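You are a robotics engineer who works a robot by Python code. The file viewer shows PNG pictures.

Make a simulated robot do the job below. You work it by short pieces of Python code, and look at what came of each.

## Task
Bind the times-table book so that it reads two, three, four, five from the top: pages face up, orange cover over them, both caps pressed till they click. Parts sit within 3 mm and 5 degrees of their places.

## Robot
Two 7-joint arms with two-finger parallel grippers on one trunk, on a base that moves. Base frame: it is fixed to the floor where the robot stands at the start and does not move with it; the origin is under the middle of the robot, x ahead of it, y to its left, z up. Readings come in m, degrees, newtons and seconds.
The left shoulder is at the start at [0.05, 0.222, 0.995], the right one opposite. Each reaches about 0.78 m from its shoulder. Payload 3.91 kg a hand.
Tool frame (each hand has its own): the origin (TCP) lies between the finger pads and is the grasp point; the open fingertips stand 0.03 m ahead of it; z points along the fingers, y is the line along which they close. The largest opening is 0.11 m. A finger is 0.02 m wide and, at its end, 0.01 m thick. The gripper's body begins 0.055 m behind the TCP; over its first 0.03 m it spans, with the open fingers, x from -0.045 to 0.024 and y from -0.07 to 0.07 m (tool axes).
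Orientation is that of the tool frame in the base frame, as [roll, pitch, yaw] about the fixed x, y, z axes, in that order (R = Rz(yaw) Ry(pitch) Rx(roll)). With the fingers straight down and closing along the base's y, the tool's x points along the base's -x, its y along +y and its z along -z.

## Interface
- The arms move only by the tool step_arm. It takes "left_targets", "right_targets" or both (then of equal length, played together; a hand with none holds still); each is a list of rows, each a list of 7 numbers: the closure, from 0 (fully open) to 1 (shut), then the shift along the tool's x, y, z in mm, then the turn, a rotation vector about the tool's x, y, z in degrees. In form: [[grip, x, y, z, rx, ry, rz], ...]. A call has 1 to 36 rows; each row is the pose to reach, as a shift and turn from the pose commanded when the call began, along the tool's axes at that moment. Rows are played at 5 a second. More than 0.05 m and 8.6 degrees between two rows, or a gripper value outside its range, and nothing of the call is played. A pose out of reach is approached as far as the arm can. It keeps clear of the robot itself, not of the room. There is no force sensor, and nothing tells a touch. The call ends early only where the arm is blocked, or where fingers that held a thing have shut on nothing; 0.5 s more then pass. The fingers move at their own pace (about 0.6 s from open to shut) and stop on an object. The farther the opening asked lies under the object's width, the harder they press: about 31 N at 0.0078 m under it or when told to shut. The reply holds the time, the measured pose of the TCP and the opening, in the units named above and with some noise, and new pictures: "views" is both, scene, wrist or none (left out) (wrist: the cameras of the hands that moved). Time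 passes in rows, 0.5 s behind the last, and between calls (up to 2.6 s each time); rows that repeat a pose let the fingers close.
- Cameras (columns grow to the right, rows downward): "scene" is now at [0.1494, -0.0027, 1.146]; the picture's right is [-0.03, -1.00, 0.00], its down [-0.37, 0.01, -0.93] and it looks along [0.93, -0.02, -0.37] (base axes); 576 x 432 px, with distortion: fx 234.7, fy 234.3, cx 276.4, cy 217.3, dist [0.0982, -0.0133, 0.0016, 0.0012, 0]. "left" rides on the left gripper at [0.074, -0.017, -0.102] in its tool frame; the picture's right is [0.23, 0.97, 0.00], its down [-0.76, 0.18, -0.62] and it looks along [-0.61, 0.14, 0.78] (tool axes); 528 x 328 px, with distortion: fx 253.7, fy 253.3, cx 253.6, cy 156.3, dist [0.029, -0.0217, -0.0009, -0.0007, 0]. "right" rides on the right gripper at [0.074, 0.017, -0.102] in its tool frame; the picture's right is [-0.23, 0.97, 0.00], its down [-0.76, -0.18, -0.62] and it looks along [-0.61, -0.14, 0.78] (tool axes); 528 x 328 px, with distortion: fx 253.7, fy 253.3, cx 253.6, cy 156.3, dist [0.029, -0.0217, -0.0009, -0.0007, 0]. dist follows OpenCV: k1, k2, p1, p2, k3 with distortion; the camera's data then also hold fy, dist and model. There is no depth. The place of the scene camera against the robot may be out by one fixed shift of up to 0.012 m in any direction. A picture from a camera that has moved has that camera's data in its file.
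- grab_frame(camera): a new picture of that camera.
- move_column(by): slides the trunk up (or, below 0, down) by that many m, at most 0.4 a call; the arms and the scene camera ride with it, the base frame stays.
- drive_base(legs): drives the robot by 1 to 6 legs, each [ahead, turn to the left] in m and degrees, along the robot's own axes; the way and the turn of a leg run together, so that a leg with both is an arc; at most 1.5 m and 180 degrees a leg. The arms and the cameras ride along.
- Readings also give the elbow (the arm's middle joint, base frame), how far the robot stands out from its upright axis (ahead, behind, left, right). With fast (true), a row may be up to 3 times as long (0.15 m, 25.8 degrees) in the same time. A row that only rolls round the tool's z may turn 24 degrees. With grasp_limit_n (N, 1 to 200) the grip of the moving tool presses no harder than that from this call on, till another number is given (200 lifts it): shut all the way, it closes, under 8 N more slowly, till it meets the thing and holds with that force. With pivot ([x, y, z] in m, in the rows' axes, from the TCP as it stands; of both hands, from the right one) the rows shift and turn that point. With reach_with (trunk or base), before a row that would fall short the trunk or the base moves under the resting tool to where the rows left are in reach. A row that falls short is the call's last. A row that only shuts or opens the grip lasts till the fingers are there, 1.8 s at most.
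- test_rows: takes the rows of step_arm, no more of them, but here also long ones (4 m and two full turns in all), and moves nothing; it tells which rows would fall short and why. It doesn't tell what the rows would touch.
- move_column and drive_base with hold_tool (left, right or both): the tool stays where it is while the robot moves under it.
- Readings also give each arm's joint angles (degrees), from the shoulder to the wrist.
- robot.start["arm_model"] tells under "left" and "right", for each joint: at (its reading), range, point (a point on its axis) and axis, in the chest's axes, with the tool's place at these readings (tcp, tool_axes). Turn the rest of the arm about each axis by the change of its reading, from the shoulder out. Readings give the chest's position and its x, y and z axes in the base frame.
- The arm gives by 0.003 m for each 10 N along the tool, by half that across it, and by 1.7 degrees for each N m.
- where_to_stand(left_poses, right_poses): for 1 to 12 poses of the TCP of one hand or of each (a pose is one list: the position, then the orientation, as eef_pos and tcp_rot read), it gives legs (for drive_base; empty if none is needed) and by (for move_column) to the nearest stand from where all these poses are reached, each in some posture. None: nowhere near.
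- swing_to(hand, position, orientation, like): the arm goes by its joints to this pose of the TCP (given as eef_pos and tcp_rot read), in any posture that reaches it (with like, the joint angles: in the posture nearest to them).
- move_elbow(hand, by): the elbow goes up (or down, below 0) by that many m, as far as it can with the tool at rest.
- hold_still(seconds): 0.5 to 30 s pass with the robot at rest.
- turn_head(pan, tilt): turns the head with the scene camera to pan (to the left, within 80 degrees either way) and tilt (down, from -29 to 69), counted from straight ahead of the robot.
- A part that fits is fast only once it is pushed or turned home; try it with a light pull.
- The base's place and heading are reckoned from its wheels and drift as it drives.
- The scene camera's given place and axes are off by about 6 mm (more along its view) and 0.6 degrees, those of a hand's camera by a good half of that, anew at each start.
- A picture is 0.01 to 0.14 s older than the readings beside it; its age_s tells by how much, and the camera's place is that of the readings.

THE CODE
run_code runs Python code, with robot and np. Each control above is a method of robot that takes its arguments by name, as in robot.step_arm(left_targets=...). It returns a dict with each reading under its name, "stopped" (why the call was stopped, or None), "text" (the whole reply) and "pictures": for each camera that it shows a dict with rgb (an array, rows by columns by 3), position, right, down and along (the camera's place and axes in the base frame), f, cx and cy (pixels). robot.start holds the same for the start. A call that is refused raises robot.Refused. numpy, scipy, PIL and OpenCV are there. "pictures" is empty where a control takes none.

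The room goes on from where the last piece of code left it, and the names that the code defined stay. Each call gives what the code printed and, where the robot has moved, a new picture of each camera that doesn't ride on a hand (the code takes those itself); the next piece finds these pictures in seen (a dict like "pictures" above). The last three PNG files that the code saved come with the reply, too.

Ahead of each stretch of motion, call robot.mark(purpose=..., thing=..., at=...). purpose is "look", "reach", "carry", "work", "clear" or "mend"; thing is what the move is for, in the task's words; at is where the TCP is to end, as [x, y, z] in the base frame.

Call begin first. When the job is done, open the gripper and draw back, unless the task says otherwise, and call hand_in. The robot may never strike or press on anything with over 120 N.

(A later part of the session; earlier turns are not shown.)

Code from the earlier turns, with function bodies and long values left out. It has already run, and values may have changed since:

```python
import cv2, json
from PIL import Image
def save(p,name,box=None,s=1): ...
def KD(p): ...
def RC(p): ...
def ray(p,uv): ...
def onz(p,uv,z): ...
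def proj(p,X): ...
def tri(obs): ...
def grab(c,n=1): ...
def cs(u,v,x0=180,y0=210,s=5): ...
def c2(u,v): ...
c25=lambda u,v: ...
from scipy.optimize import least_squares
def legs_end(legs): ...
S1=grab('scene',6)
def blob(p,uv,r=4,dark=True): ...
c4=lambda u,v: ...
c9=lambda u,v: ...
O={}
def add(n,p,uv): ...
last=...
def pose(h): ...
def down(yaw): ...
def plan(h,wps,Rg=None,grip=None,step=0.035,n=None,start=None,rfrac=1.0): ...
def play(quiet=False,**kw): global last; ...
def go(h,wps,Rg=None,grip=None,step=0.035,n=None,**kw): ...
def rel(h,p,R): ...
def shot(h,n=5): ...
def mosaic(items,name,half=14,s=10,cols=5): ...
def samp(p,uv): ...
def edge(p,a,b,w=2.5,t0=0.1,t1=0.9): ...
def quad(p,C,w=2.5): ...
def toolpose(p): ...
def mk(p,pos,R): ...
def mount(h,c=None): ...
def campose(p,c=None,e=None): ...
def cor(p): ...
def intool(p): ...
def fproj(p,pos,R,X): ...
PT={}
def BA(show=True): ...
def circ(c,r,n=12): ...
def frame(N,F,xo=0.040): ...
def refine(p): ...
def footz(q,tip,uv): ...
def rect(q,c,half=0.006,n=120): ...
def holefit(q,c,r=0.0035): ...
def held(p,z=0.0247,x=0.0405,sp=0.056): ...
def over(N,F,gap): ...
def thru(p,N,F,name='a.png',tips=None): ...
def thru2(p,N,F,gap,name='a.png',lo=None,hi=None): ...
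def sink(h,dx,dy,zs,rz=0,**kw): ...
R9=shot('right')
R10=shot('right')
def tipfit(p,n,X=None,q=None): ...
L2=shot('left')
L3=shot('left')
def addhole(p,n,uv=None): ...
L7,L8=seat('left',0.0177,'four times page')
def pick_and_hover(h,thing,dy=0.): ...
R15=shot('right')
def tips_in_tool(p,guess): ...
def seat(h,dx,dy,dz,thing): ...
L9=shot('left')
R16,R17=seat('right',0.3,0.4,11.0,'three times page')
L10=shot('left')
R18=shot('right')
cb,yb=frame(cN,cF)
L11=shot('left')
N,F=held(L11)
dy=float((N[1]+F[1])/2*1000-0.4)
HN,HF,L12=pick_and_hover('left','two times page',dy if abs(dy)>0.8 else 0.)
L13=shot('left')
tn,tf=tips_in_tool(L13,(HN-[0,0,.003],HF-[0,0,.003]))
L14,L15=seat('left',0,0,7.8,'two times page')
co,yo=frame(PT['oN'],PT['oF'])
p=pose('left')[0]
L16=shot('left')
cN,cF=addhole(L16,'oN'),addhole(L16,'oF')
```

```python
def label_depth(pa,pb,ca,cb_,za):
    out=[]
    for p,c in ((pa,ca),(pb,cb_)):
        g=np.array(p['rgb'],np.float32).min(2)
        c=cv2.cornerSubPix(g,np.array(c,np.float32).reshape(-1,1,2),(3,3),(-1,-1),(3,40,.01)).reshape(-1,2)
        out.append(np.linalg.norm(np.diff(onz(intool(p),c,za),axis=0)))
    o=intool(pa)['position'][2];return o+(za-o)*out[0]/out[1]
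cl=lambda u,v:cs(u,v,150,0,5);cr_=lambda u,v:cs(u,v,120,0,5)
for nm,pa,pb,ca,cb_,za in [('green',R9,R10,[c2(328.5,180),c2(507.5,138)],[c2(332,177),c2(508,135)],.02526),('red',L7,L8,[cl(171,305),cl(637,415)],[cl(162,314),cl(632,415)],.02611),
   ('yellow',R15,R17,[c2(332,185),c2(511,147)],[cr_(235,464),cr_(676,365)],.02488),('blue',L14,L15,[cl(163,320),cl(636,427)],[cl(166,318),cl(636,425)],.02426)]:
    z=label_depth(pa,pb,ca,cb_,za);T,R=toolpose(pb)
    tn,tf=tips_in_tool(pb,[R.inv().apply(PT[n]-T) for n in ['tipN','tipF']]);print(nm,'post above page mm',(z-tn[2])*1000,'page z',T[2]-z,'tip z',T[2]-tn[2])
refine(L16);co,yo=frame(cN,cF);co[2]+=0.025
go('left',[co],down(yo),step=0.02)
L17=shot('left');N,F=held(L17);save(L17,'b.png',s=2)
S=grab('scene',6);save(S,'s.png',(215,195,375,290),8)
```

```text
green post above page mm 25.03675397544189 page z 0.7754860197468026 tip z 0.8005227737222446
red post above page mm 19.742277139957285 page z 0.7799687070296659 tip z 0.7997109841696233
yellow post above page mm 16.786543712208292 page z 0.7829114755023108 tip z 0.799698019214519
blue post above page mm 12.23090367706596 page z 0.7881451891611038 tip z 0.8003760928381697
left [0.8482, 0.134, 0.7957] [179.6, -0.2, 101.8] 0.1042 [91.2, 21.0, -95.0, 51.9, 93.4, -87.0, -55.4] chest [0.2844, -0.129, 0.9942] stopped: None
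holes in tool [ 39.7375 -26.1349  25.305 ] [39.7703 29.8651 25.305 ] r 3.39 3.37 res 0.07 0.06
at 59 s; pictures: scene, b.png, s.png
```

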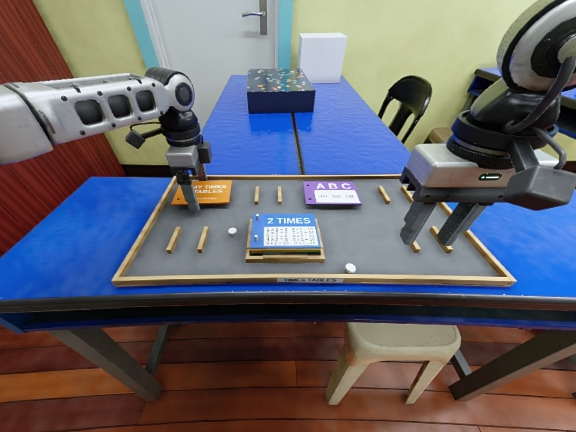

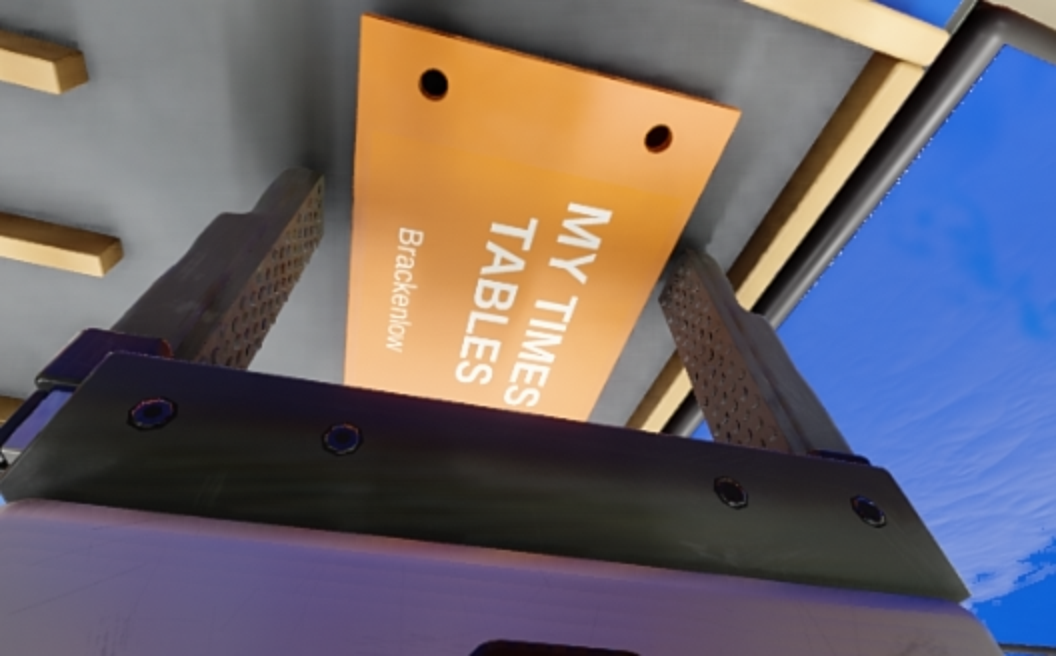

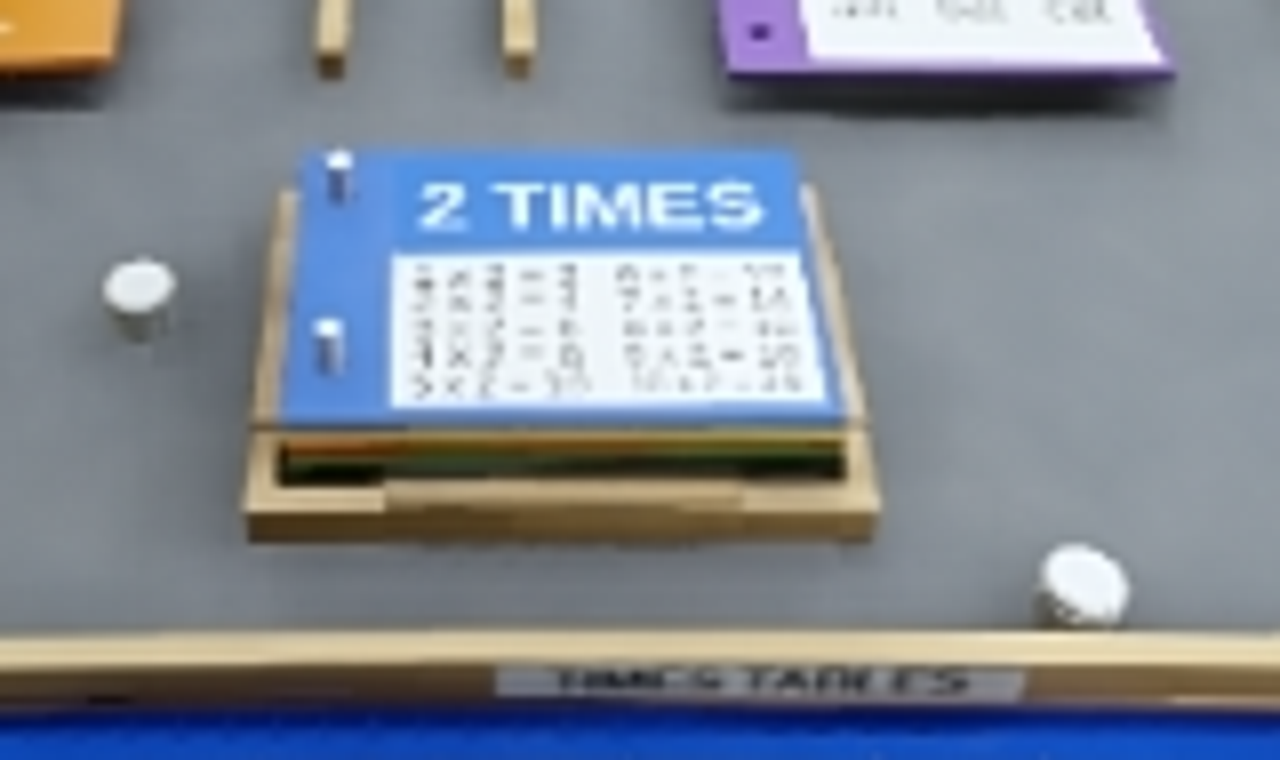

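```python
HN,HF,L18=pick_and_hover('left','orange cover',1.4)
```

```text
left [0.8495, 0.1333, 0.7954] [179.6, -0.2, 101.8] 0.0895 [91.2, 20.4, -94.8, 50.7, 93.4, -87.2, -56.0] chest [0.2845, -0.129, 0.9942] stopped: None
holes in tool [ 40.0479 -27.4986  25.9832] [39.9404 28.5013 25.9832] r 3.43 3.38 res 0.04 0.03
left [0.7353, -0.0744, 0.8356] [-179.6, 0.4, 99.2] 0.0894 [96.1, 11.0, -92.4, 82.8, 96.6, -89.3, -17.2] chest [0.2845, -0.1289, 0.9944] stopped: None
tips-holes [array([ 2.3368, -0.5486, 10.0841]), array([ 2.0825, -0.2773,  9.3568])]
at 63 s; pictures: scene, a.png, b.png, c.png
```

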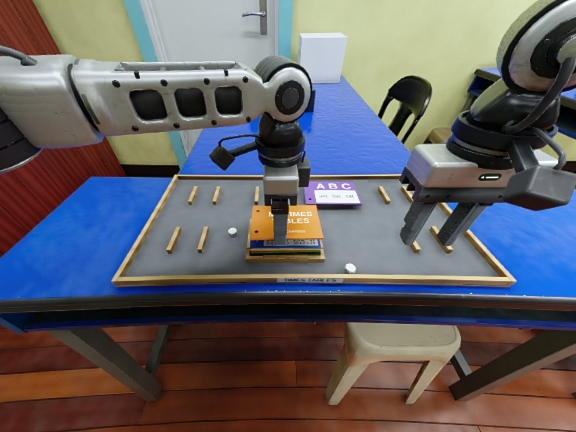

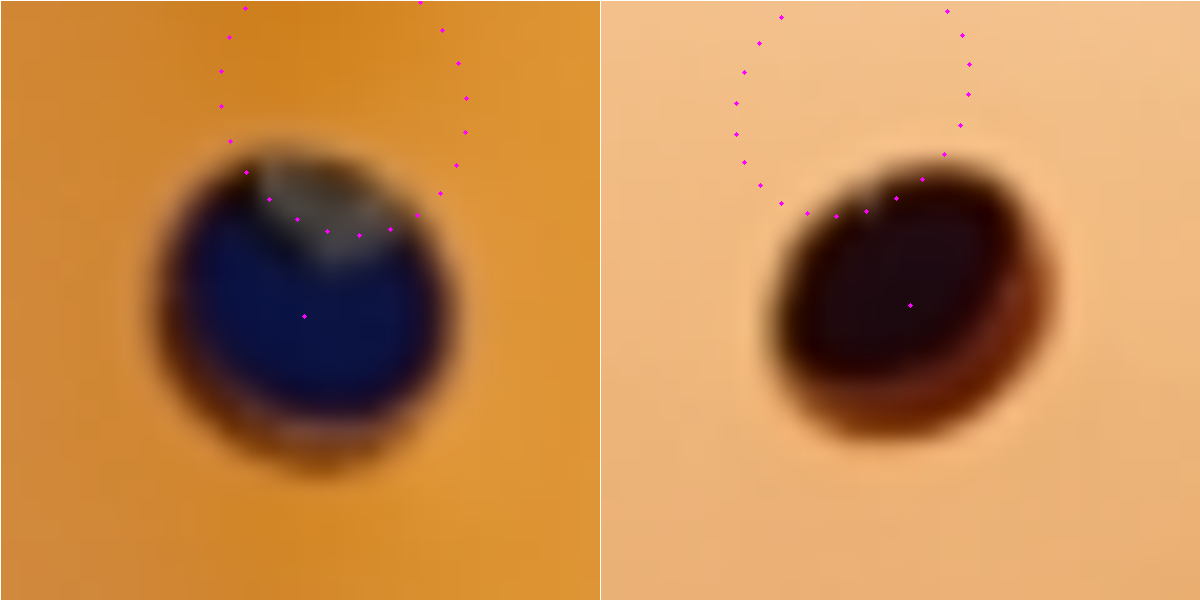

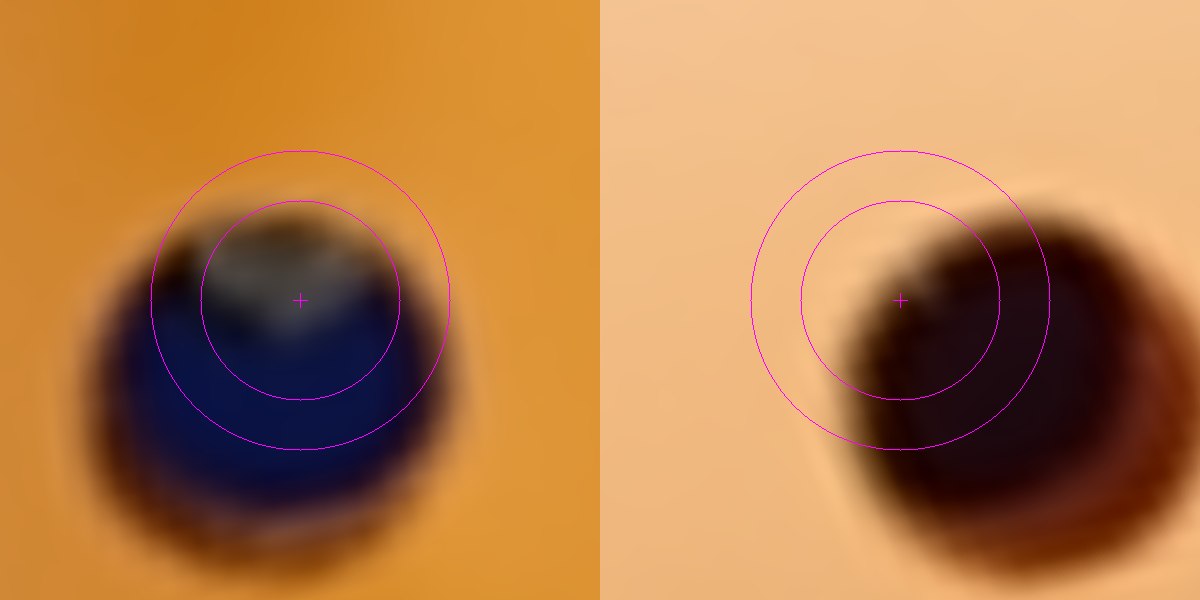

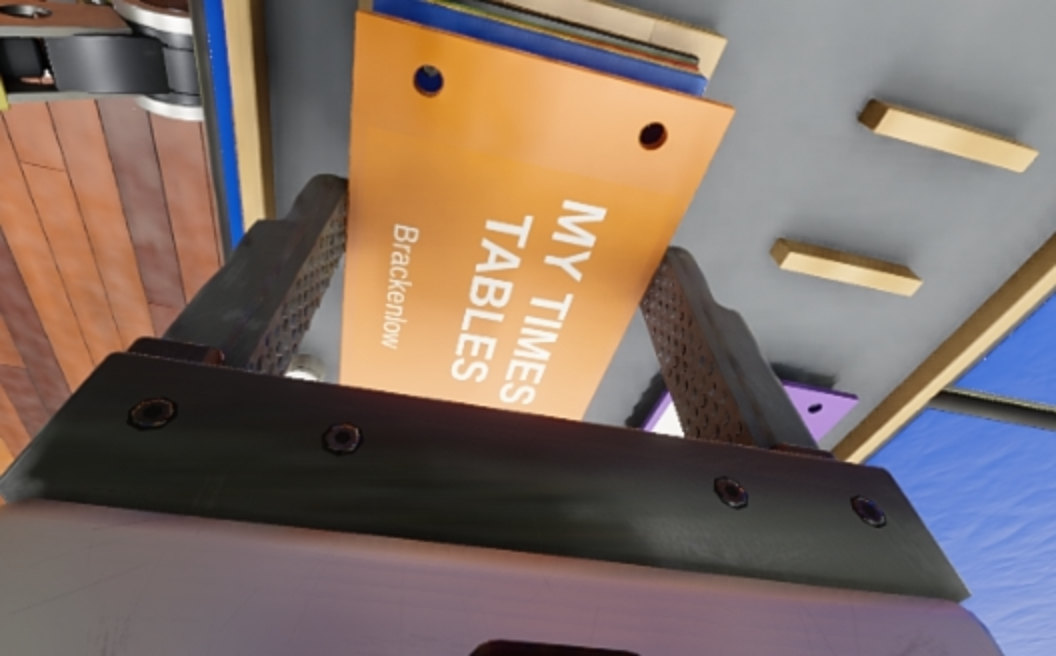

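```python
sink('left',1.4,-0.3,[3.5])
L19=shot('left',8);thru(L19,HN,HF);thru2(L19,HN,HF,0.006,'b.png')
```

```text
left [0.7353, -0.0732, 0.8319] [-179.6, 0.4, 99.2] 0.0894 [95.8, 11.2, -92.6, 82.9, 96.3, -89.0, -17.3] chest [0.2845, -0.129, 0.9944] stopped: None
tips-holes [array([ 1.0971, -0.5664,  6.2322]), array([ 0.9176, -0.2942,  5.5343])]
at 63 s; pictures: scene, a.png, b.png
```

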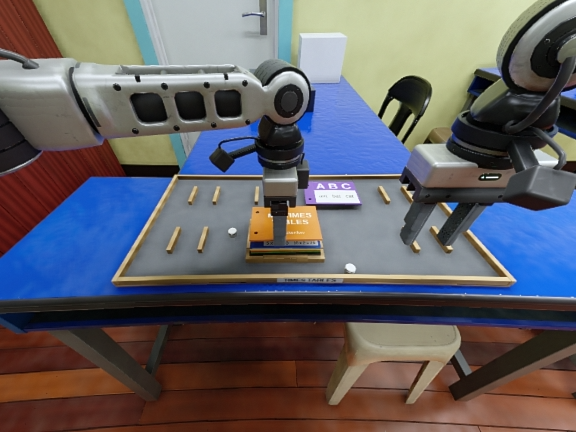

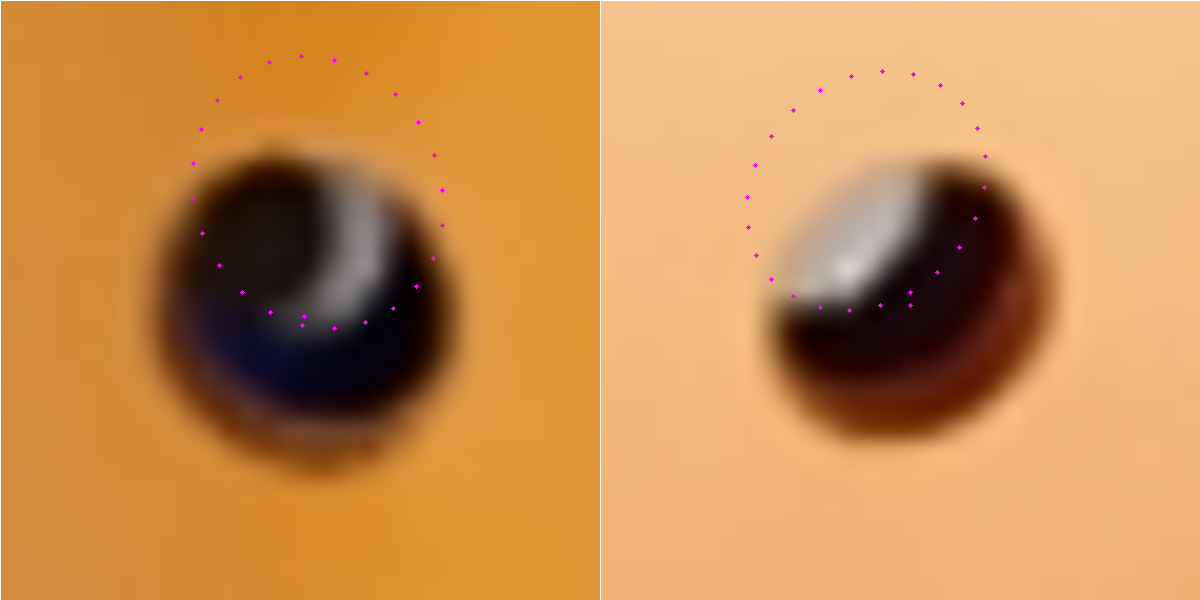

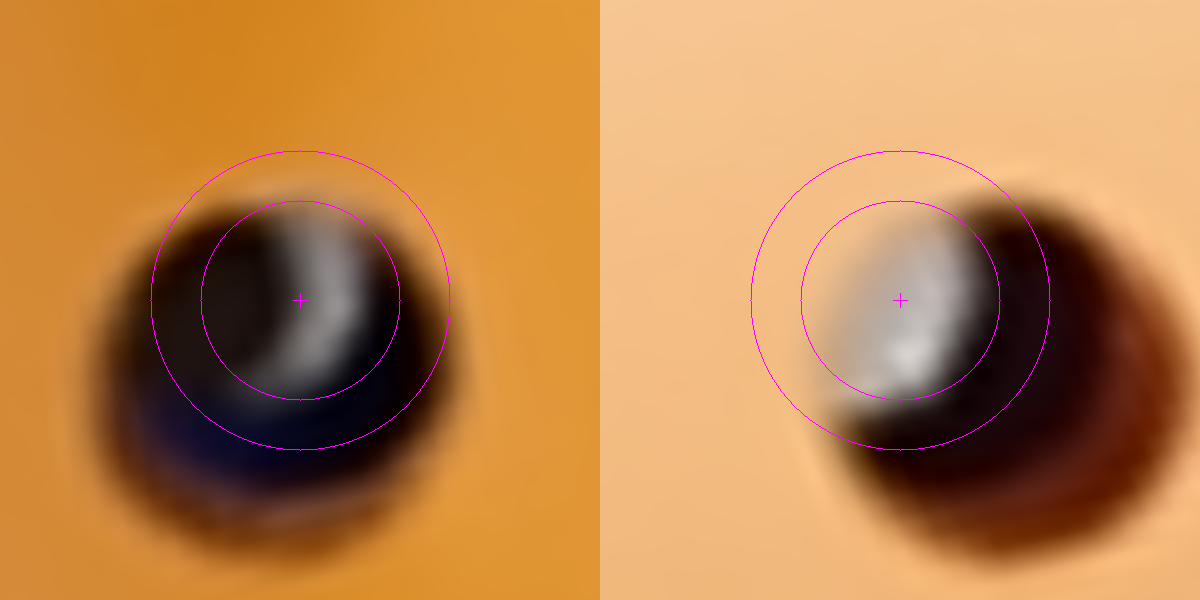

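```python
sink('left',0.4,-1.15,[0.6,3,6,9])
L20=shot('left');thru(L20,HN,HF);save(L20,'b.png',s=2)
tn,tf=tips_in_tool(L20,(HN-[0,0,.003],HF-[0,0,.003]));print((tn-HN)*1000,(tf-HF)*1000)
mosaic([(L3,c25(619,432)),(L2,c25(499,280)),(R18,c2(697,108)),(L9,proj(cor(L9),PT['cap1'])[0])],'c.png',18,10,4)
```

```text
left [0.7348, -0.0712, 0.8228] [-179.6, 0.5, 99.2] 0.0894 [94.8, 11.6, -93.0, 83.6, 95.5, -88.2, -17.0] chest [0.2845, -0.1291, 0.9944] stopped: None
tips-holes [array([-0.0524,  0.0474, -2.6656]), array([-0.2652,  0.3192, -3.3737])]
[-0.6582 -0.2297 -2.8723] [-0.73   -0.2299 -2.8723]
at 64 s; pictures: scene, a.png, b.png, c.png
```

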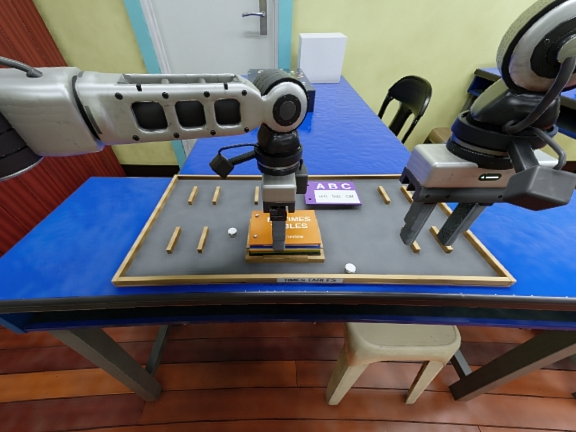

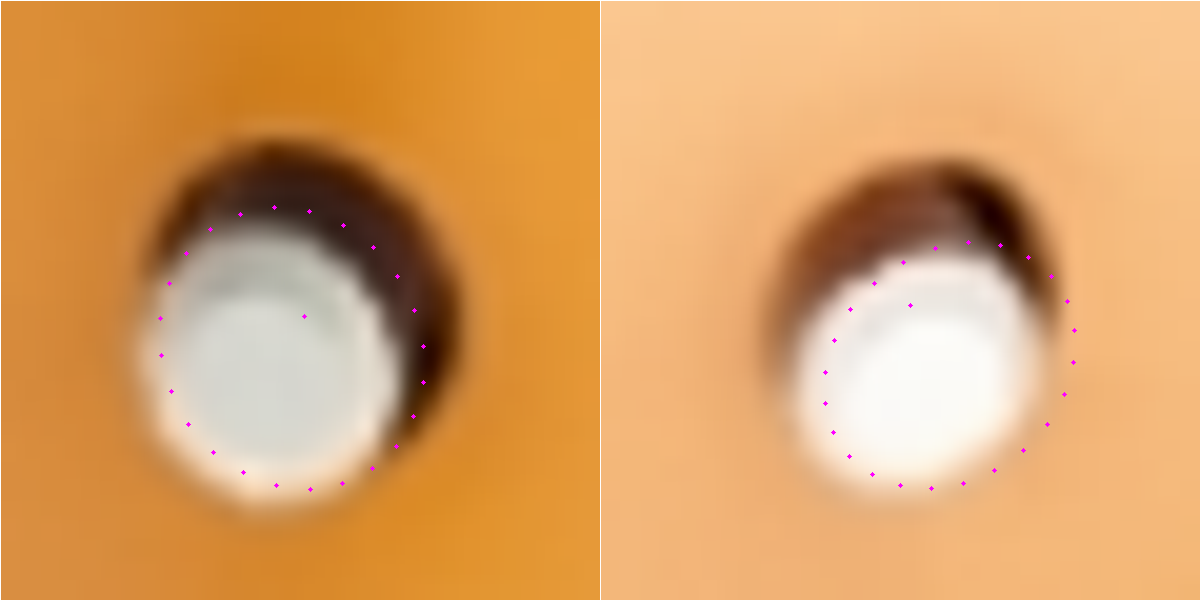

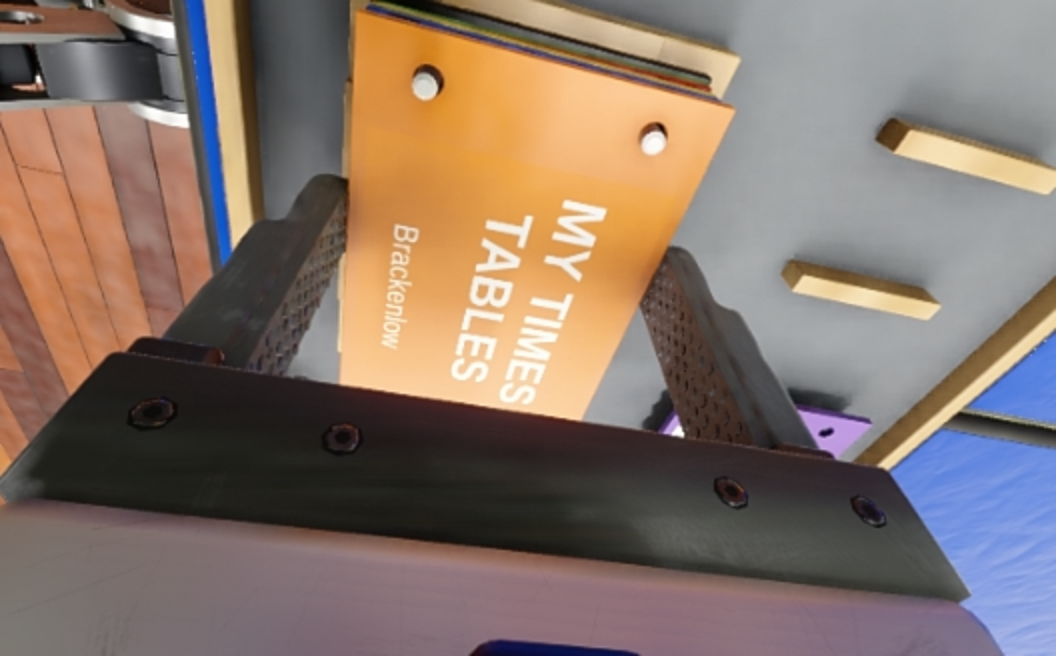

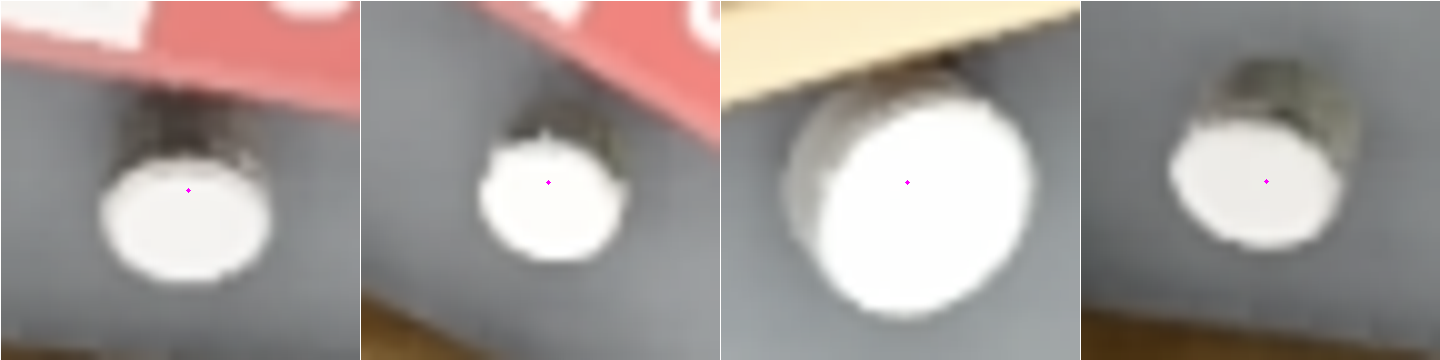

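```python
L21,L22=seat('left',-0.4,-0.2,4.0,'orange cover')
save(L22,'a.png',(150,0,400,140),5)
for p in (L15,L22):
  for n in ['tipN','tipF']:
    uv,c,r=tipfit(p,n);print(uv,(c-PT[n])*1000,r)
    if 2.4<r<3.05: add(n,p,uv)
c1=PT['cap1']
robot.mark(purpose='reach',thing='first cap',at=[float(c1[0]),float(c1[1]),0.787])
p=pose('left')[0]
ll=plan('left',[p+[0,0,.025],[0.736,-0.03,0.853],[c1[0],c1[1],0.84]],down(98.8),n=7)
for i,row in enumerate(ll): row[0]=[.05,.05,.05,.4,.68,.68,.68][i]
play(left_targets=ll,grasp_limit_n=200)
L23=shot('left');save(L23,'b.png',s=2.5)
def capfit(q,c,r=0.009):
    c=np.array(c,float)
    for it in range(4):
        rs=np.arange(r-.004,r+.004,.0001);pts=[]
        for a in np.arange(48)*2*np.pi/48:
            d=np.array([np.cos(a),np.sin(a),0]);v=samp(q,proj(q,c+rs[:,None]*d))@[.3,.59,.11]
            g=-np.gradient(v);k0=np.argmax(g>0.55*g.max());k=k0
            while k+1<len(g) and g[k+1]>0.55*g.max(): k+=1
            pts.append((c+d*np.average(rs[k0:k+1],weights=abs(g[k0:k+1])+1e-6))[:2])
        pts=np.array(pts)*1000
        s=least_squares(lambda x:np.linalg.norm(pts-x[:2],axis=1)-x[2],[c[0]*1000,c[1]*1000,r*1000],loss='cauchy',f_scale=.2);c[:2]=s.x[:2]/1000
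    return c,s.x[2],np.median(abs(s.fun))
O['cap1']=O['cap1'][:2]
for p,n in [(L2,'cap1'),(L3,'cap1'),(L9,'cap1'),(L23,'cap1'),(R18,'cap2')]:
    c,r,e=capfit(cor(p),PT[n]);print(n,c,r,e);add(n,p,proj(cor(p),c)[0])
```

```text
left [0.7337, -0.0717, 0.819] [-179.7, -0.1, 99.2] 0.0894 [94.6, 11.2, -93.3, 83.4, 95.0, -88.2, -16.8] chest [0.2845, -0.129, 0.9944] stopped: None
left [0.7338, -0.0728, 0.8186] [-179.6, -0.1, 99.2] 0.1044 [94.5, 11.2, -93.4, 83.4, 95.0, -88.2, -16.8] chest [0.2844, -0.129, 0.9944] stopped: None
[209.0509  48.3432] [-0.4017 -0.304   0.    ] 2.740242729225939
[332.3006  77.0551] [-0.4361  0.2173  0.    ] 2.7868909599918856
[210.2665  46.5714] [-0.7658 -0.6382  0.    ] 2.473442138488883
[327.9642  74.9094] [-1.1433 -0.3356  0.    ] 2.6154310264447163
left [0.7363, 0.0202, 0.8381] [179.6, 0.3, 98.6] 0.0349 [97.5, 26.2, -93.5, 90.8, 96.6, -89.3, -24.9] chest [0.2863, -0.1281, 0.9942] stopped: None
cap1 [0.7373 0.0203 0.7667] 8.655560917947758 0.1305502349716443
cap1 [0.7373 0.0203 0.7667] 8.57762879385452 0.09788864858853685
cap1 [0.7362 0.0194 0.7667] 8.665252564843485 0.16718733716369893
cap1 [0.737  0.0206 0.7667] 8.555927730755519 0.10392497605623596
cap2 [ 0.684 -0.205  0.766] 8.696698427342476 0.10443588386939417
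at 68 s; pictures: scene, a.png, b.png
```

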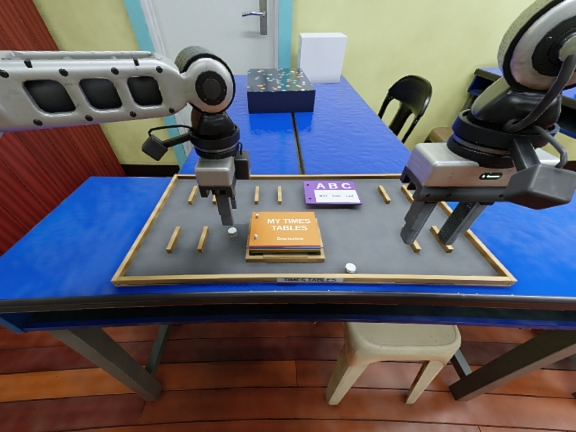

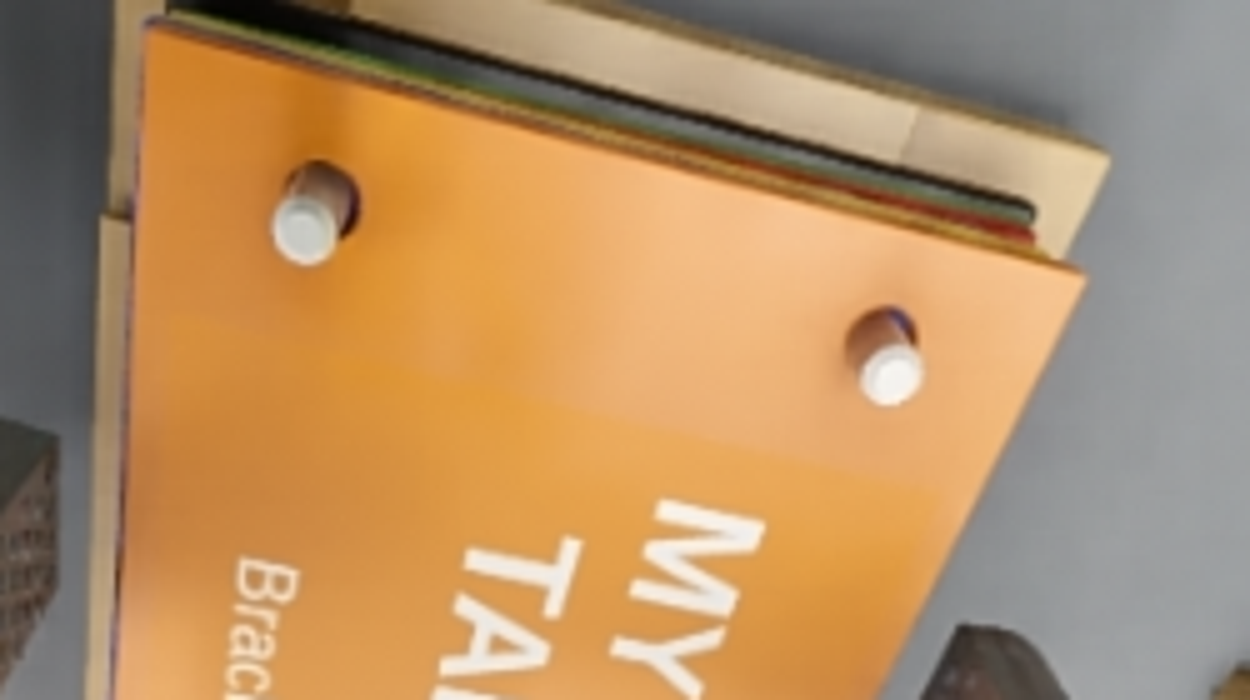

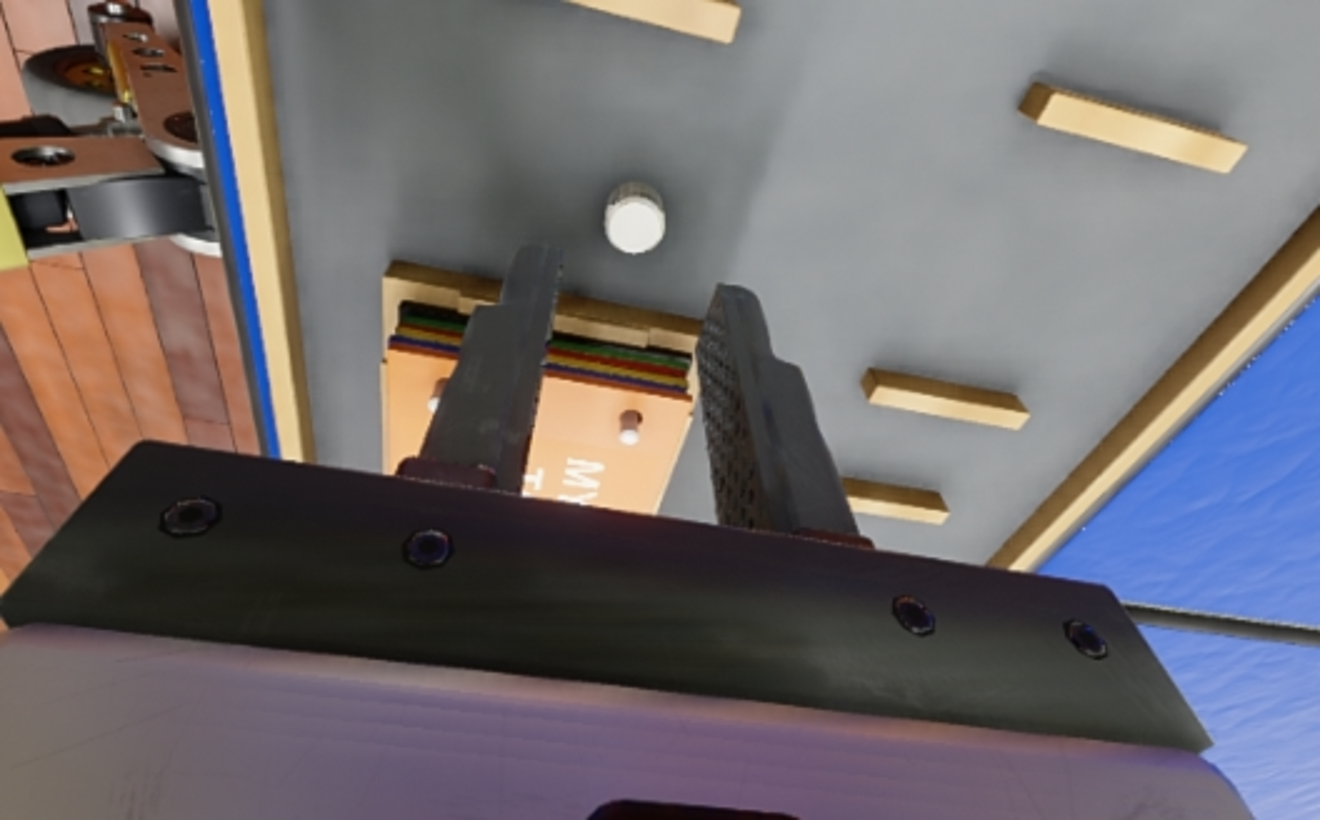

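```python
uv,c,r=tipfit(L23,'tipF');print(uv,(c-PT['tipF'])*1000,r)
if 2.3<r<3.1: add('tipF',L23,uv)
BA(['tip','cap','oN'])
c1=PT['cap1']
mosaic([(p,proj(cor(p),PT[n]-[0,0,.005])[0],np.vstack([proj(cor(p),circ(PT[n]-[0,0,dz],.009,20)) for dz in (0,.012)])) for p,n in [(L23,'cap1'),(L9,'cap1'),(R18,'cap2'),(S1,'cap1')]],'a.png',20,13,2)
```

```text
[251.2232 174.7705] [-1.6592  0.1434  0.    ] 2.8062406497282057
left [1.36 0.49 1.1  0.2  0.06 0.08] [0.45 0.42 0.52 0.11 0.1  0.09]
right [-3.24 -0.95  1.88 -0.16  0.06  0.12] [0.41 0.36 0.52 0.1  0.08 0.07]
scene [-0.4  -3.67 -3.92 -0.23  0.09 -0.46] [1.25 1.53 1.58 0.21 0.17 0.11]
oN [0.8137 0.1676 0.7707] [0.4 0.4 0.7] [0.0, 0.1, 0.2, 0.1, 0.2, 0.2, 0.1]
tipN [ 0.7005 -0.0375  0.8003] [0.3 0.3 0.6] [0.1, 0.1, 0.2, 0.2, 0.3, 0.2, 0.3, 0.2, 0.4, 0.2]
tipF [ 0.7558 -0.0288  0.8001] [0.3 0.3 0.6] [0.3, 0.3, 0.1, 0.2, 0.3, 0.4, 0.2, 0.4, 0.5, 0.2, 0.8]
cap1 [0.7373 0.0206 0.7671] [0.3 0.4 0.7] [0.3, 0.3, 0.0, 0.1, 0.4, 0.4]
cap2 [ 0.6824 -0.2059  0.7673] [0.7 0.5 1.5] [0.4, 0.4, 0.4]
at 68 s; pictures: a.png
```

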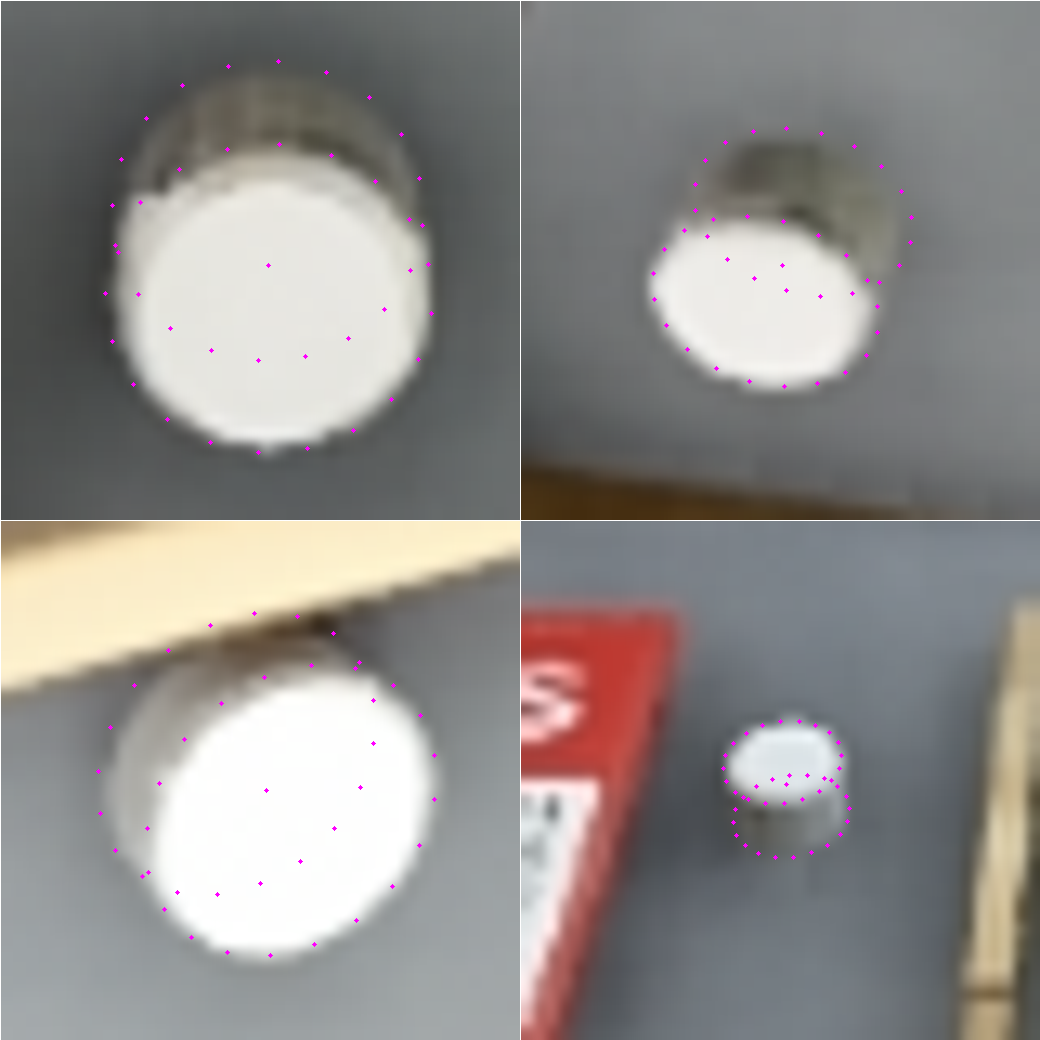

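```python
refine(L23)
go('left',[[c1[0],c1[1],0.7893]],down(98.8),step=0.02)
L24=shot('left');save(L24,'b.png',s=2.5)
T,R=toolpose(L24);g=R.inv().apply(c1-T);print(g,capfit(intool(L24),g,0.0086))
```

```text
left [0.7381, 0.0216, 0.7895] [-179.9, -0.2, 98.8] 0.0349 [92.4, 25.8, -95.8, 90.3, 92.1, -85.6, -25.0] chest [0.2863, -0.1282, 0.9942] stopped: None
[-0.0012 -0.0007  0.0225] (array([-0.0013, -0.0001,  0.0225]), np.float64(7.581526487302436), np.float64(0.1368841165782655))
at 69 s; pictures: scene, b.png
```

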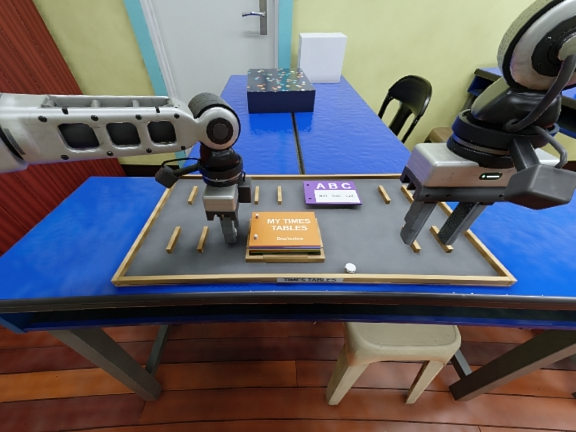

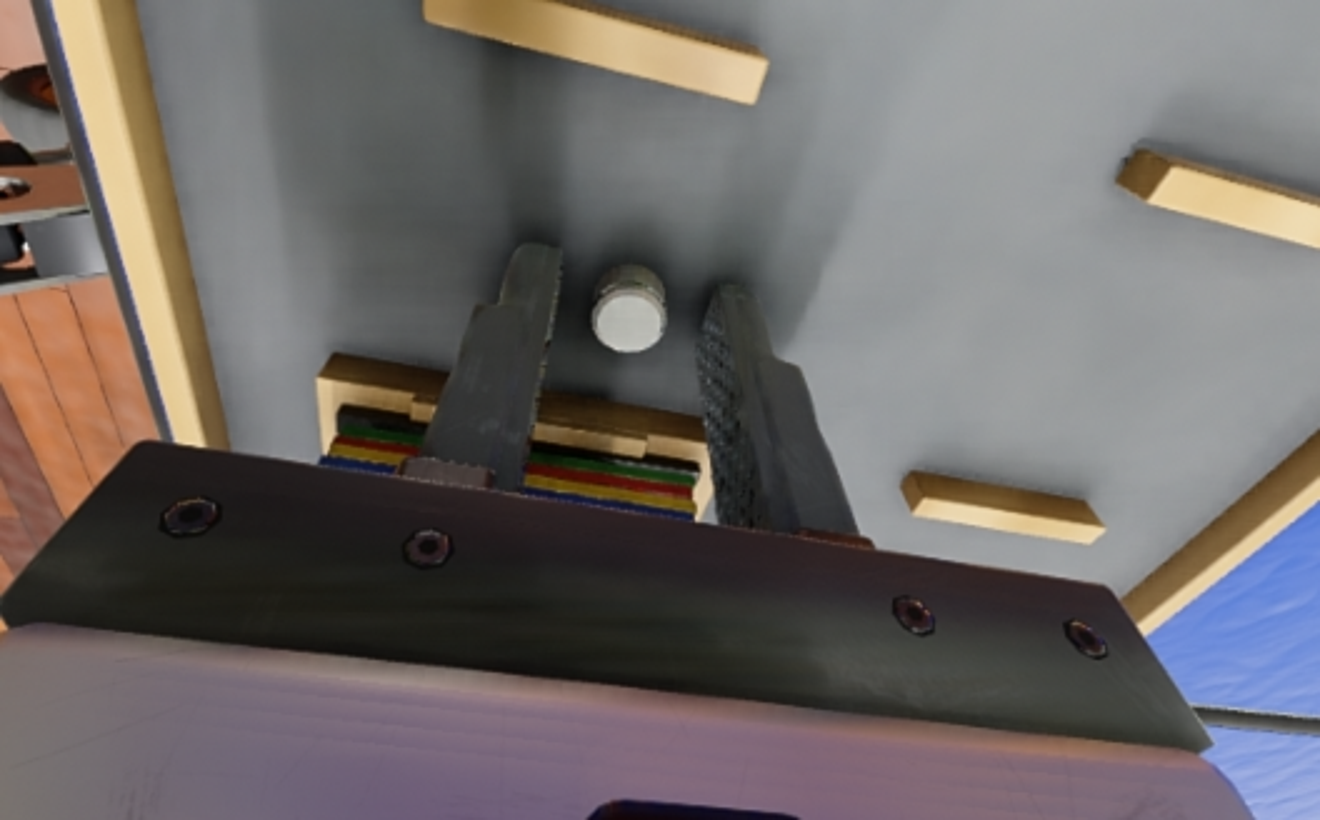

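```python
play(left_targets=[[1,0,0,0,0,0,0]],grasp_limit_n=30)
L25=shot('left')
assert 0.012<last['left_gripper_width']<0.02
CP,r,e=capfit(intool(L25),g,0.0076);print(CP,r,e)
refine(L25);R=down(98.8);T=PT['tipF']+[0,0,0.022]-R.apply(CP+[0,0,.012]);print(T)
robot.mark(purpose='carry',thing='first cap',at=[float(T[0]),float(T[1]),0.834])
p=pose('left')[0]
go('left',[p+[0,0,.04],[0.745,0.0,0.853],T],R,step=0.025)
L26=shot('left',8);save(L26,'b.png',s=2.5)
CP2,r,e=capfit(intool(L26),CP,0.0076);print(CP2,r,e)
def capview(ps,c,name):
    mosaic([(p,proj(intool(p),c+[0,0,.008])[0],np.vstack([proj(intool(p),circ(c+[0,0,dz],rr,20)) for dz,rr in ((0,.0076),(.012,.0085))])) for p in ps],name,30,8,len(ps))
capview([L24,L25,L26],CP2,'a.png')
```

```text
left [0.7382, 0.0218, 0.7894] [-179.9, -0.2, 98.8] 0.0153 [92.4, 25.8, -95.8, 90.3, 92.1, -85.6, -25.0] chest [0.2863, -0.1281, 0.9942] stopped: None
[-0.0026  0.0006  0.0225] 7.6298642522248015 0.09119086327590908
[ 0.7548 -0.0263  0.8567]
left [0.755, -0.0254, 0.8571] [180.0, 0.1, 98.8] 0.0157 [98.4, 16.6, -91.8, 81.1, 97.9, -91.7, -24.7] chest [0.2863, -0.128, 0.9945] stopped: None
[-0.0027  0.0007  0.0225] 7.722653364424521 0.23021991196849756
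at 71 s; pictures: scene, b.png, a.png
```

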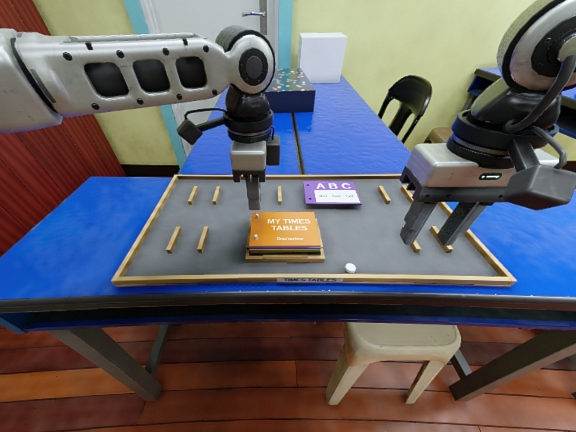

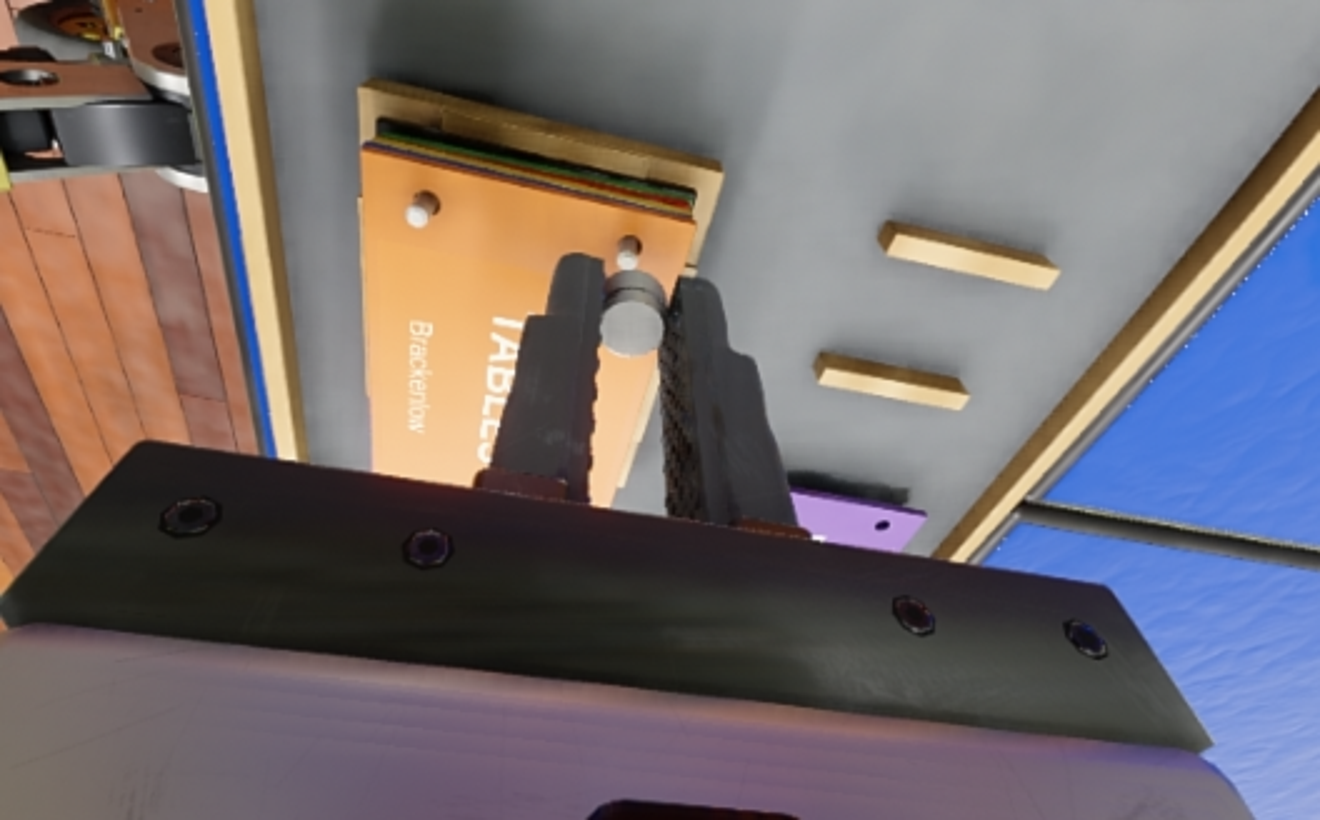

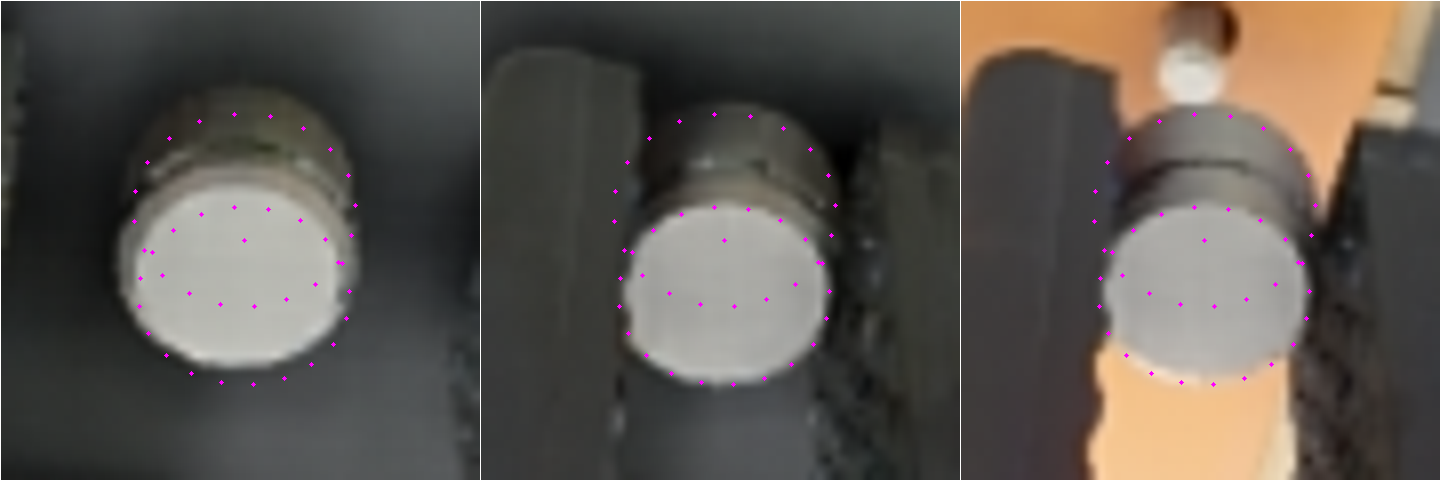

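```python
T,R=toolpose(L26);gs=[R.inv().apply(PT[n]-T) for n in ['tipN','tipF']];print(gs)
tn,tf=tips_in_tool(L26,gs);print(tn*1000,tf*1000)
q=intool(L26)
for x in gs: print(tipfit(L26,None,x,q))
def rv(q,pts,name,rs=(100,140),half=0.006):
    Tl=[]
    for h in pts:
        a=np.clip(rect(q,h,half,600),0,255).astype(np.uint8).copy()
        for r in rs: cv2.circle(a,(300,300),r,(255,0,255),1)
        cv2.drawMarker(a,(300,300),(255,0,255),0,14,1);Tl.append(a)
    Image.fromarray(np.hstack(Tl)).save(name)
rv(q,gs,'a.png')
S=grab('scene',6);save(S,'s.png',(230,185,290,250),14)
```

```text
[array([-0.003 , -0.0557,  0.0575]), array([-0.0028,  0.0003,  0.0576])]
[ -3.2583 -56.427   57.3964] [-3.4059 -0.4273 57.5133]
(array([166.2723,  86.4713]), array([-0.0033, -0.0565,  0.0575]), np.float64(2.4869179899126252))
(array([250.3354, 104.5749]), array([-0.0035, -0.0004,  0.0576]), np.float64(2.4462677409178384))
at 71 s; pictures: a.png, s.png
```

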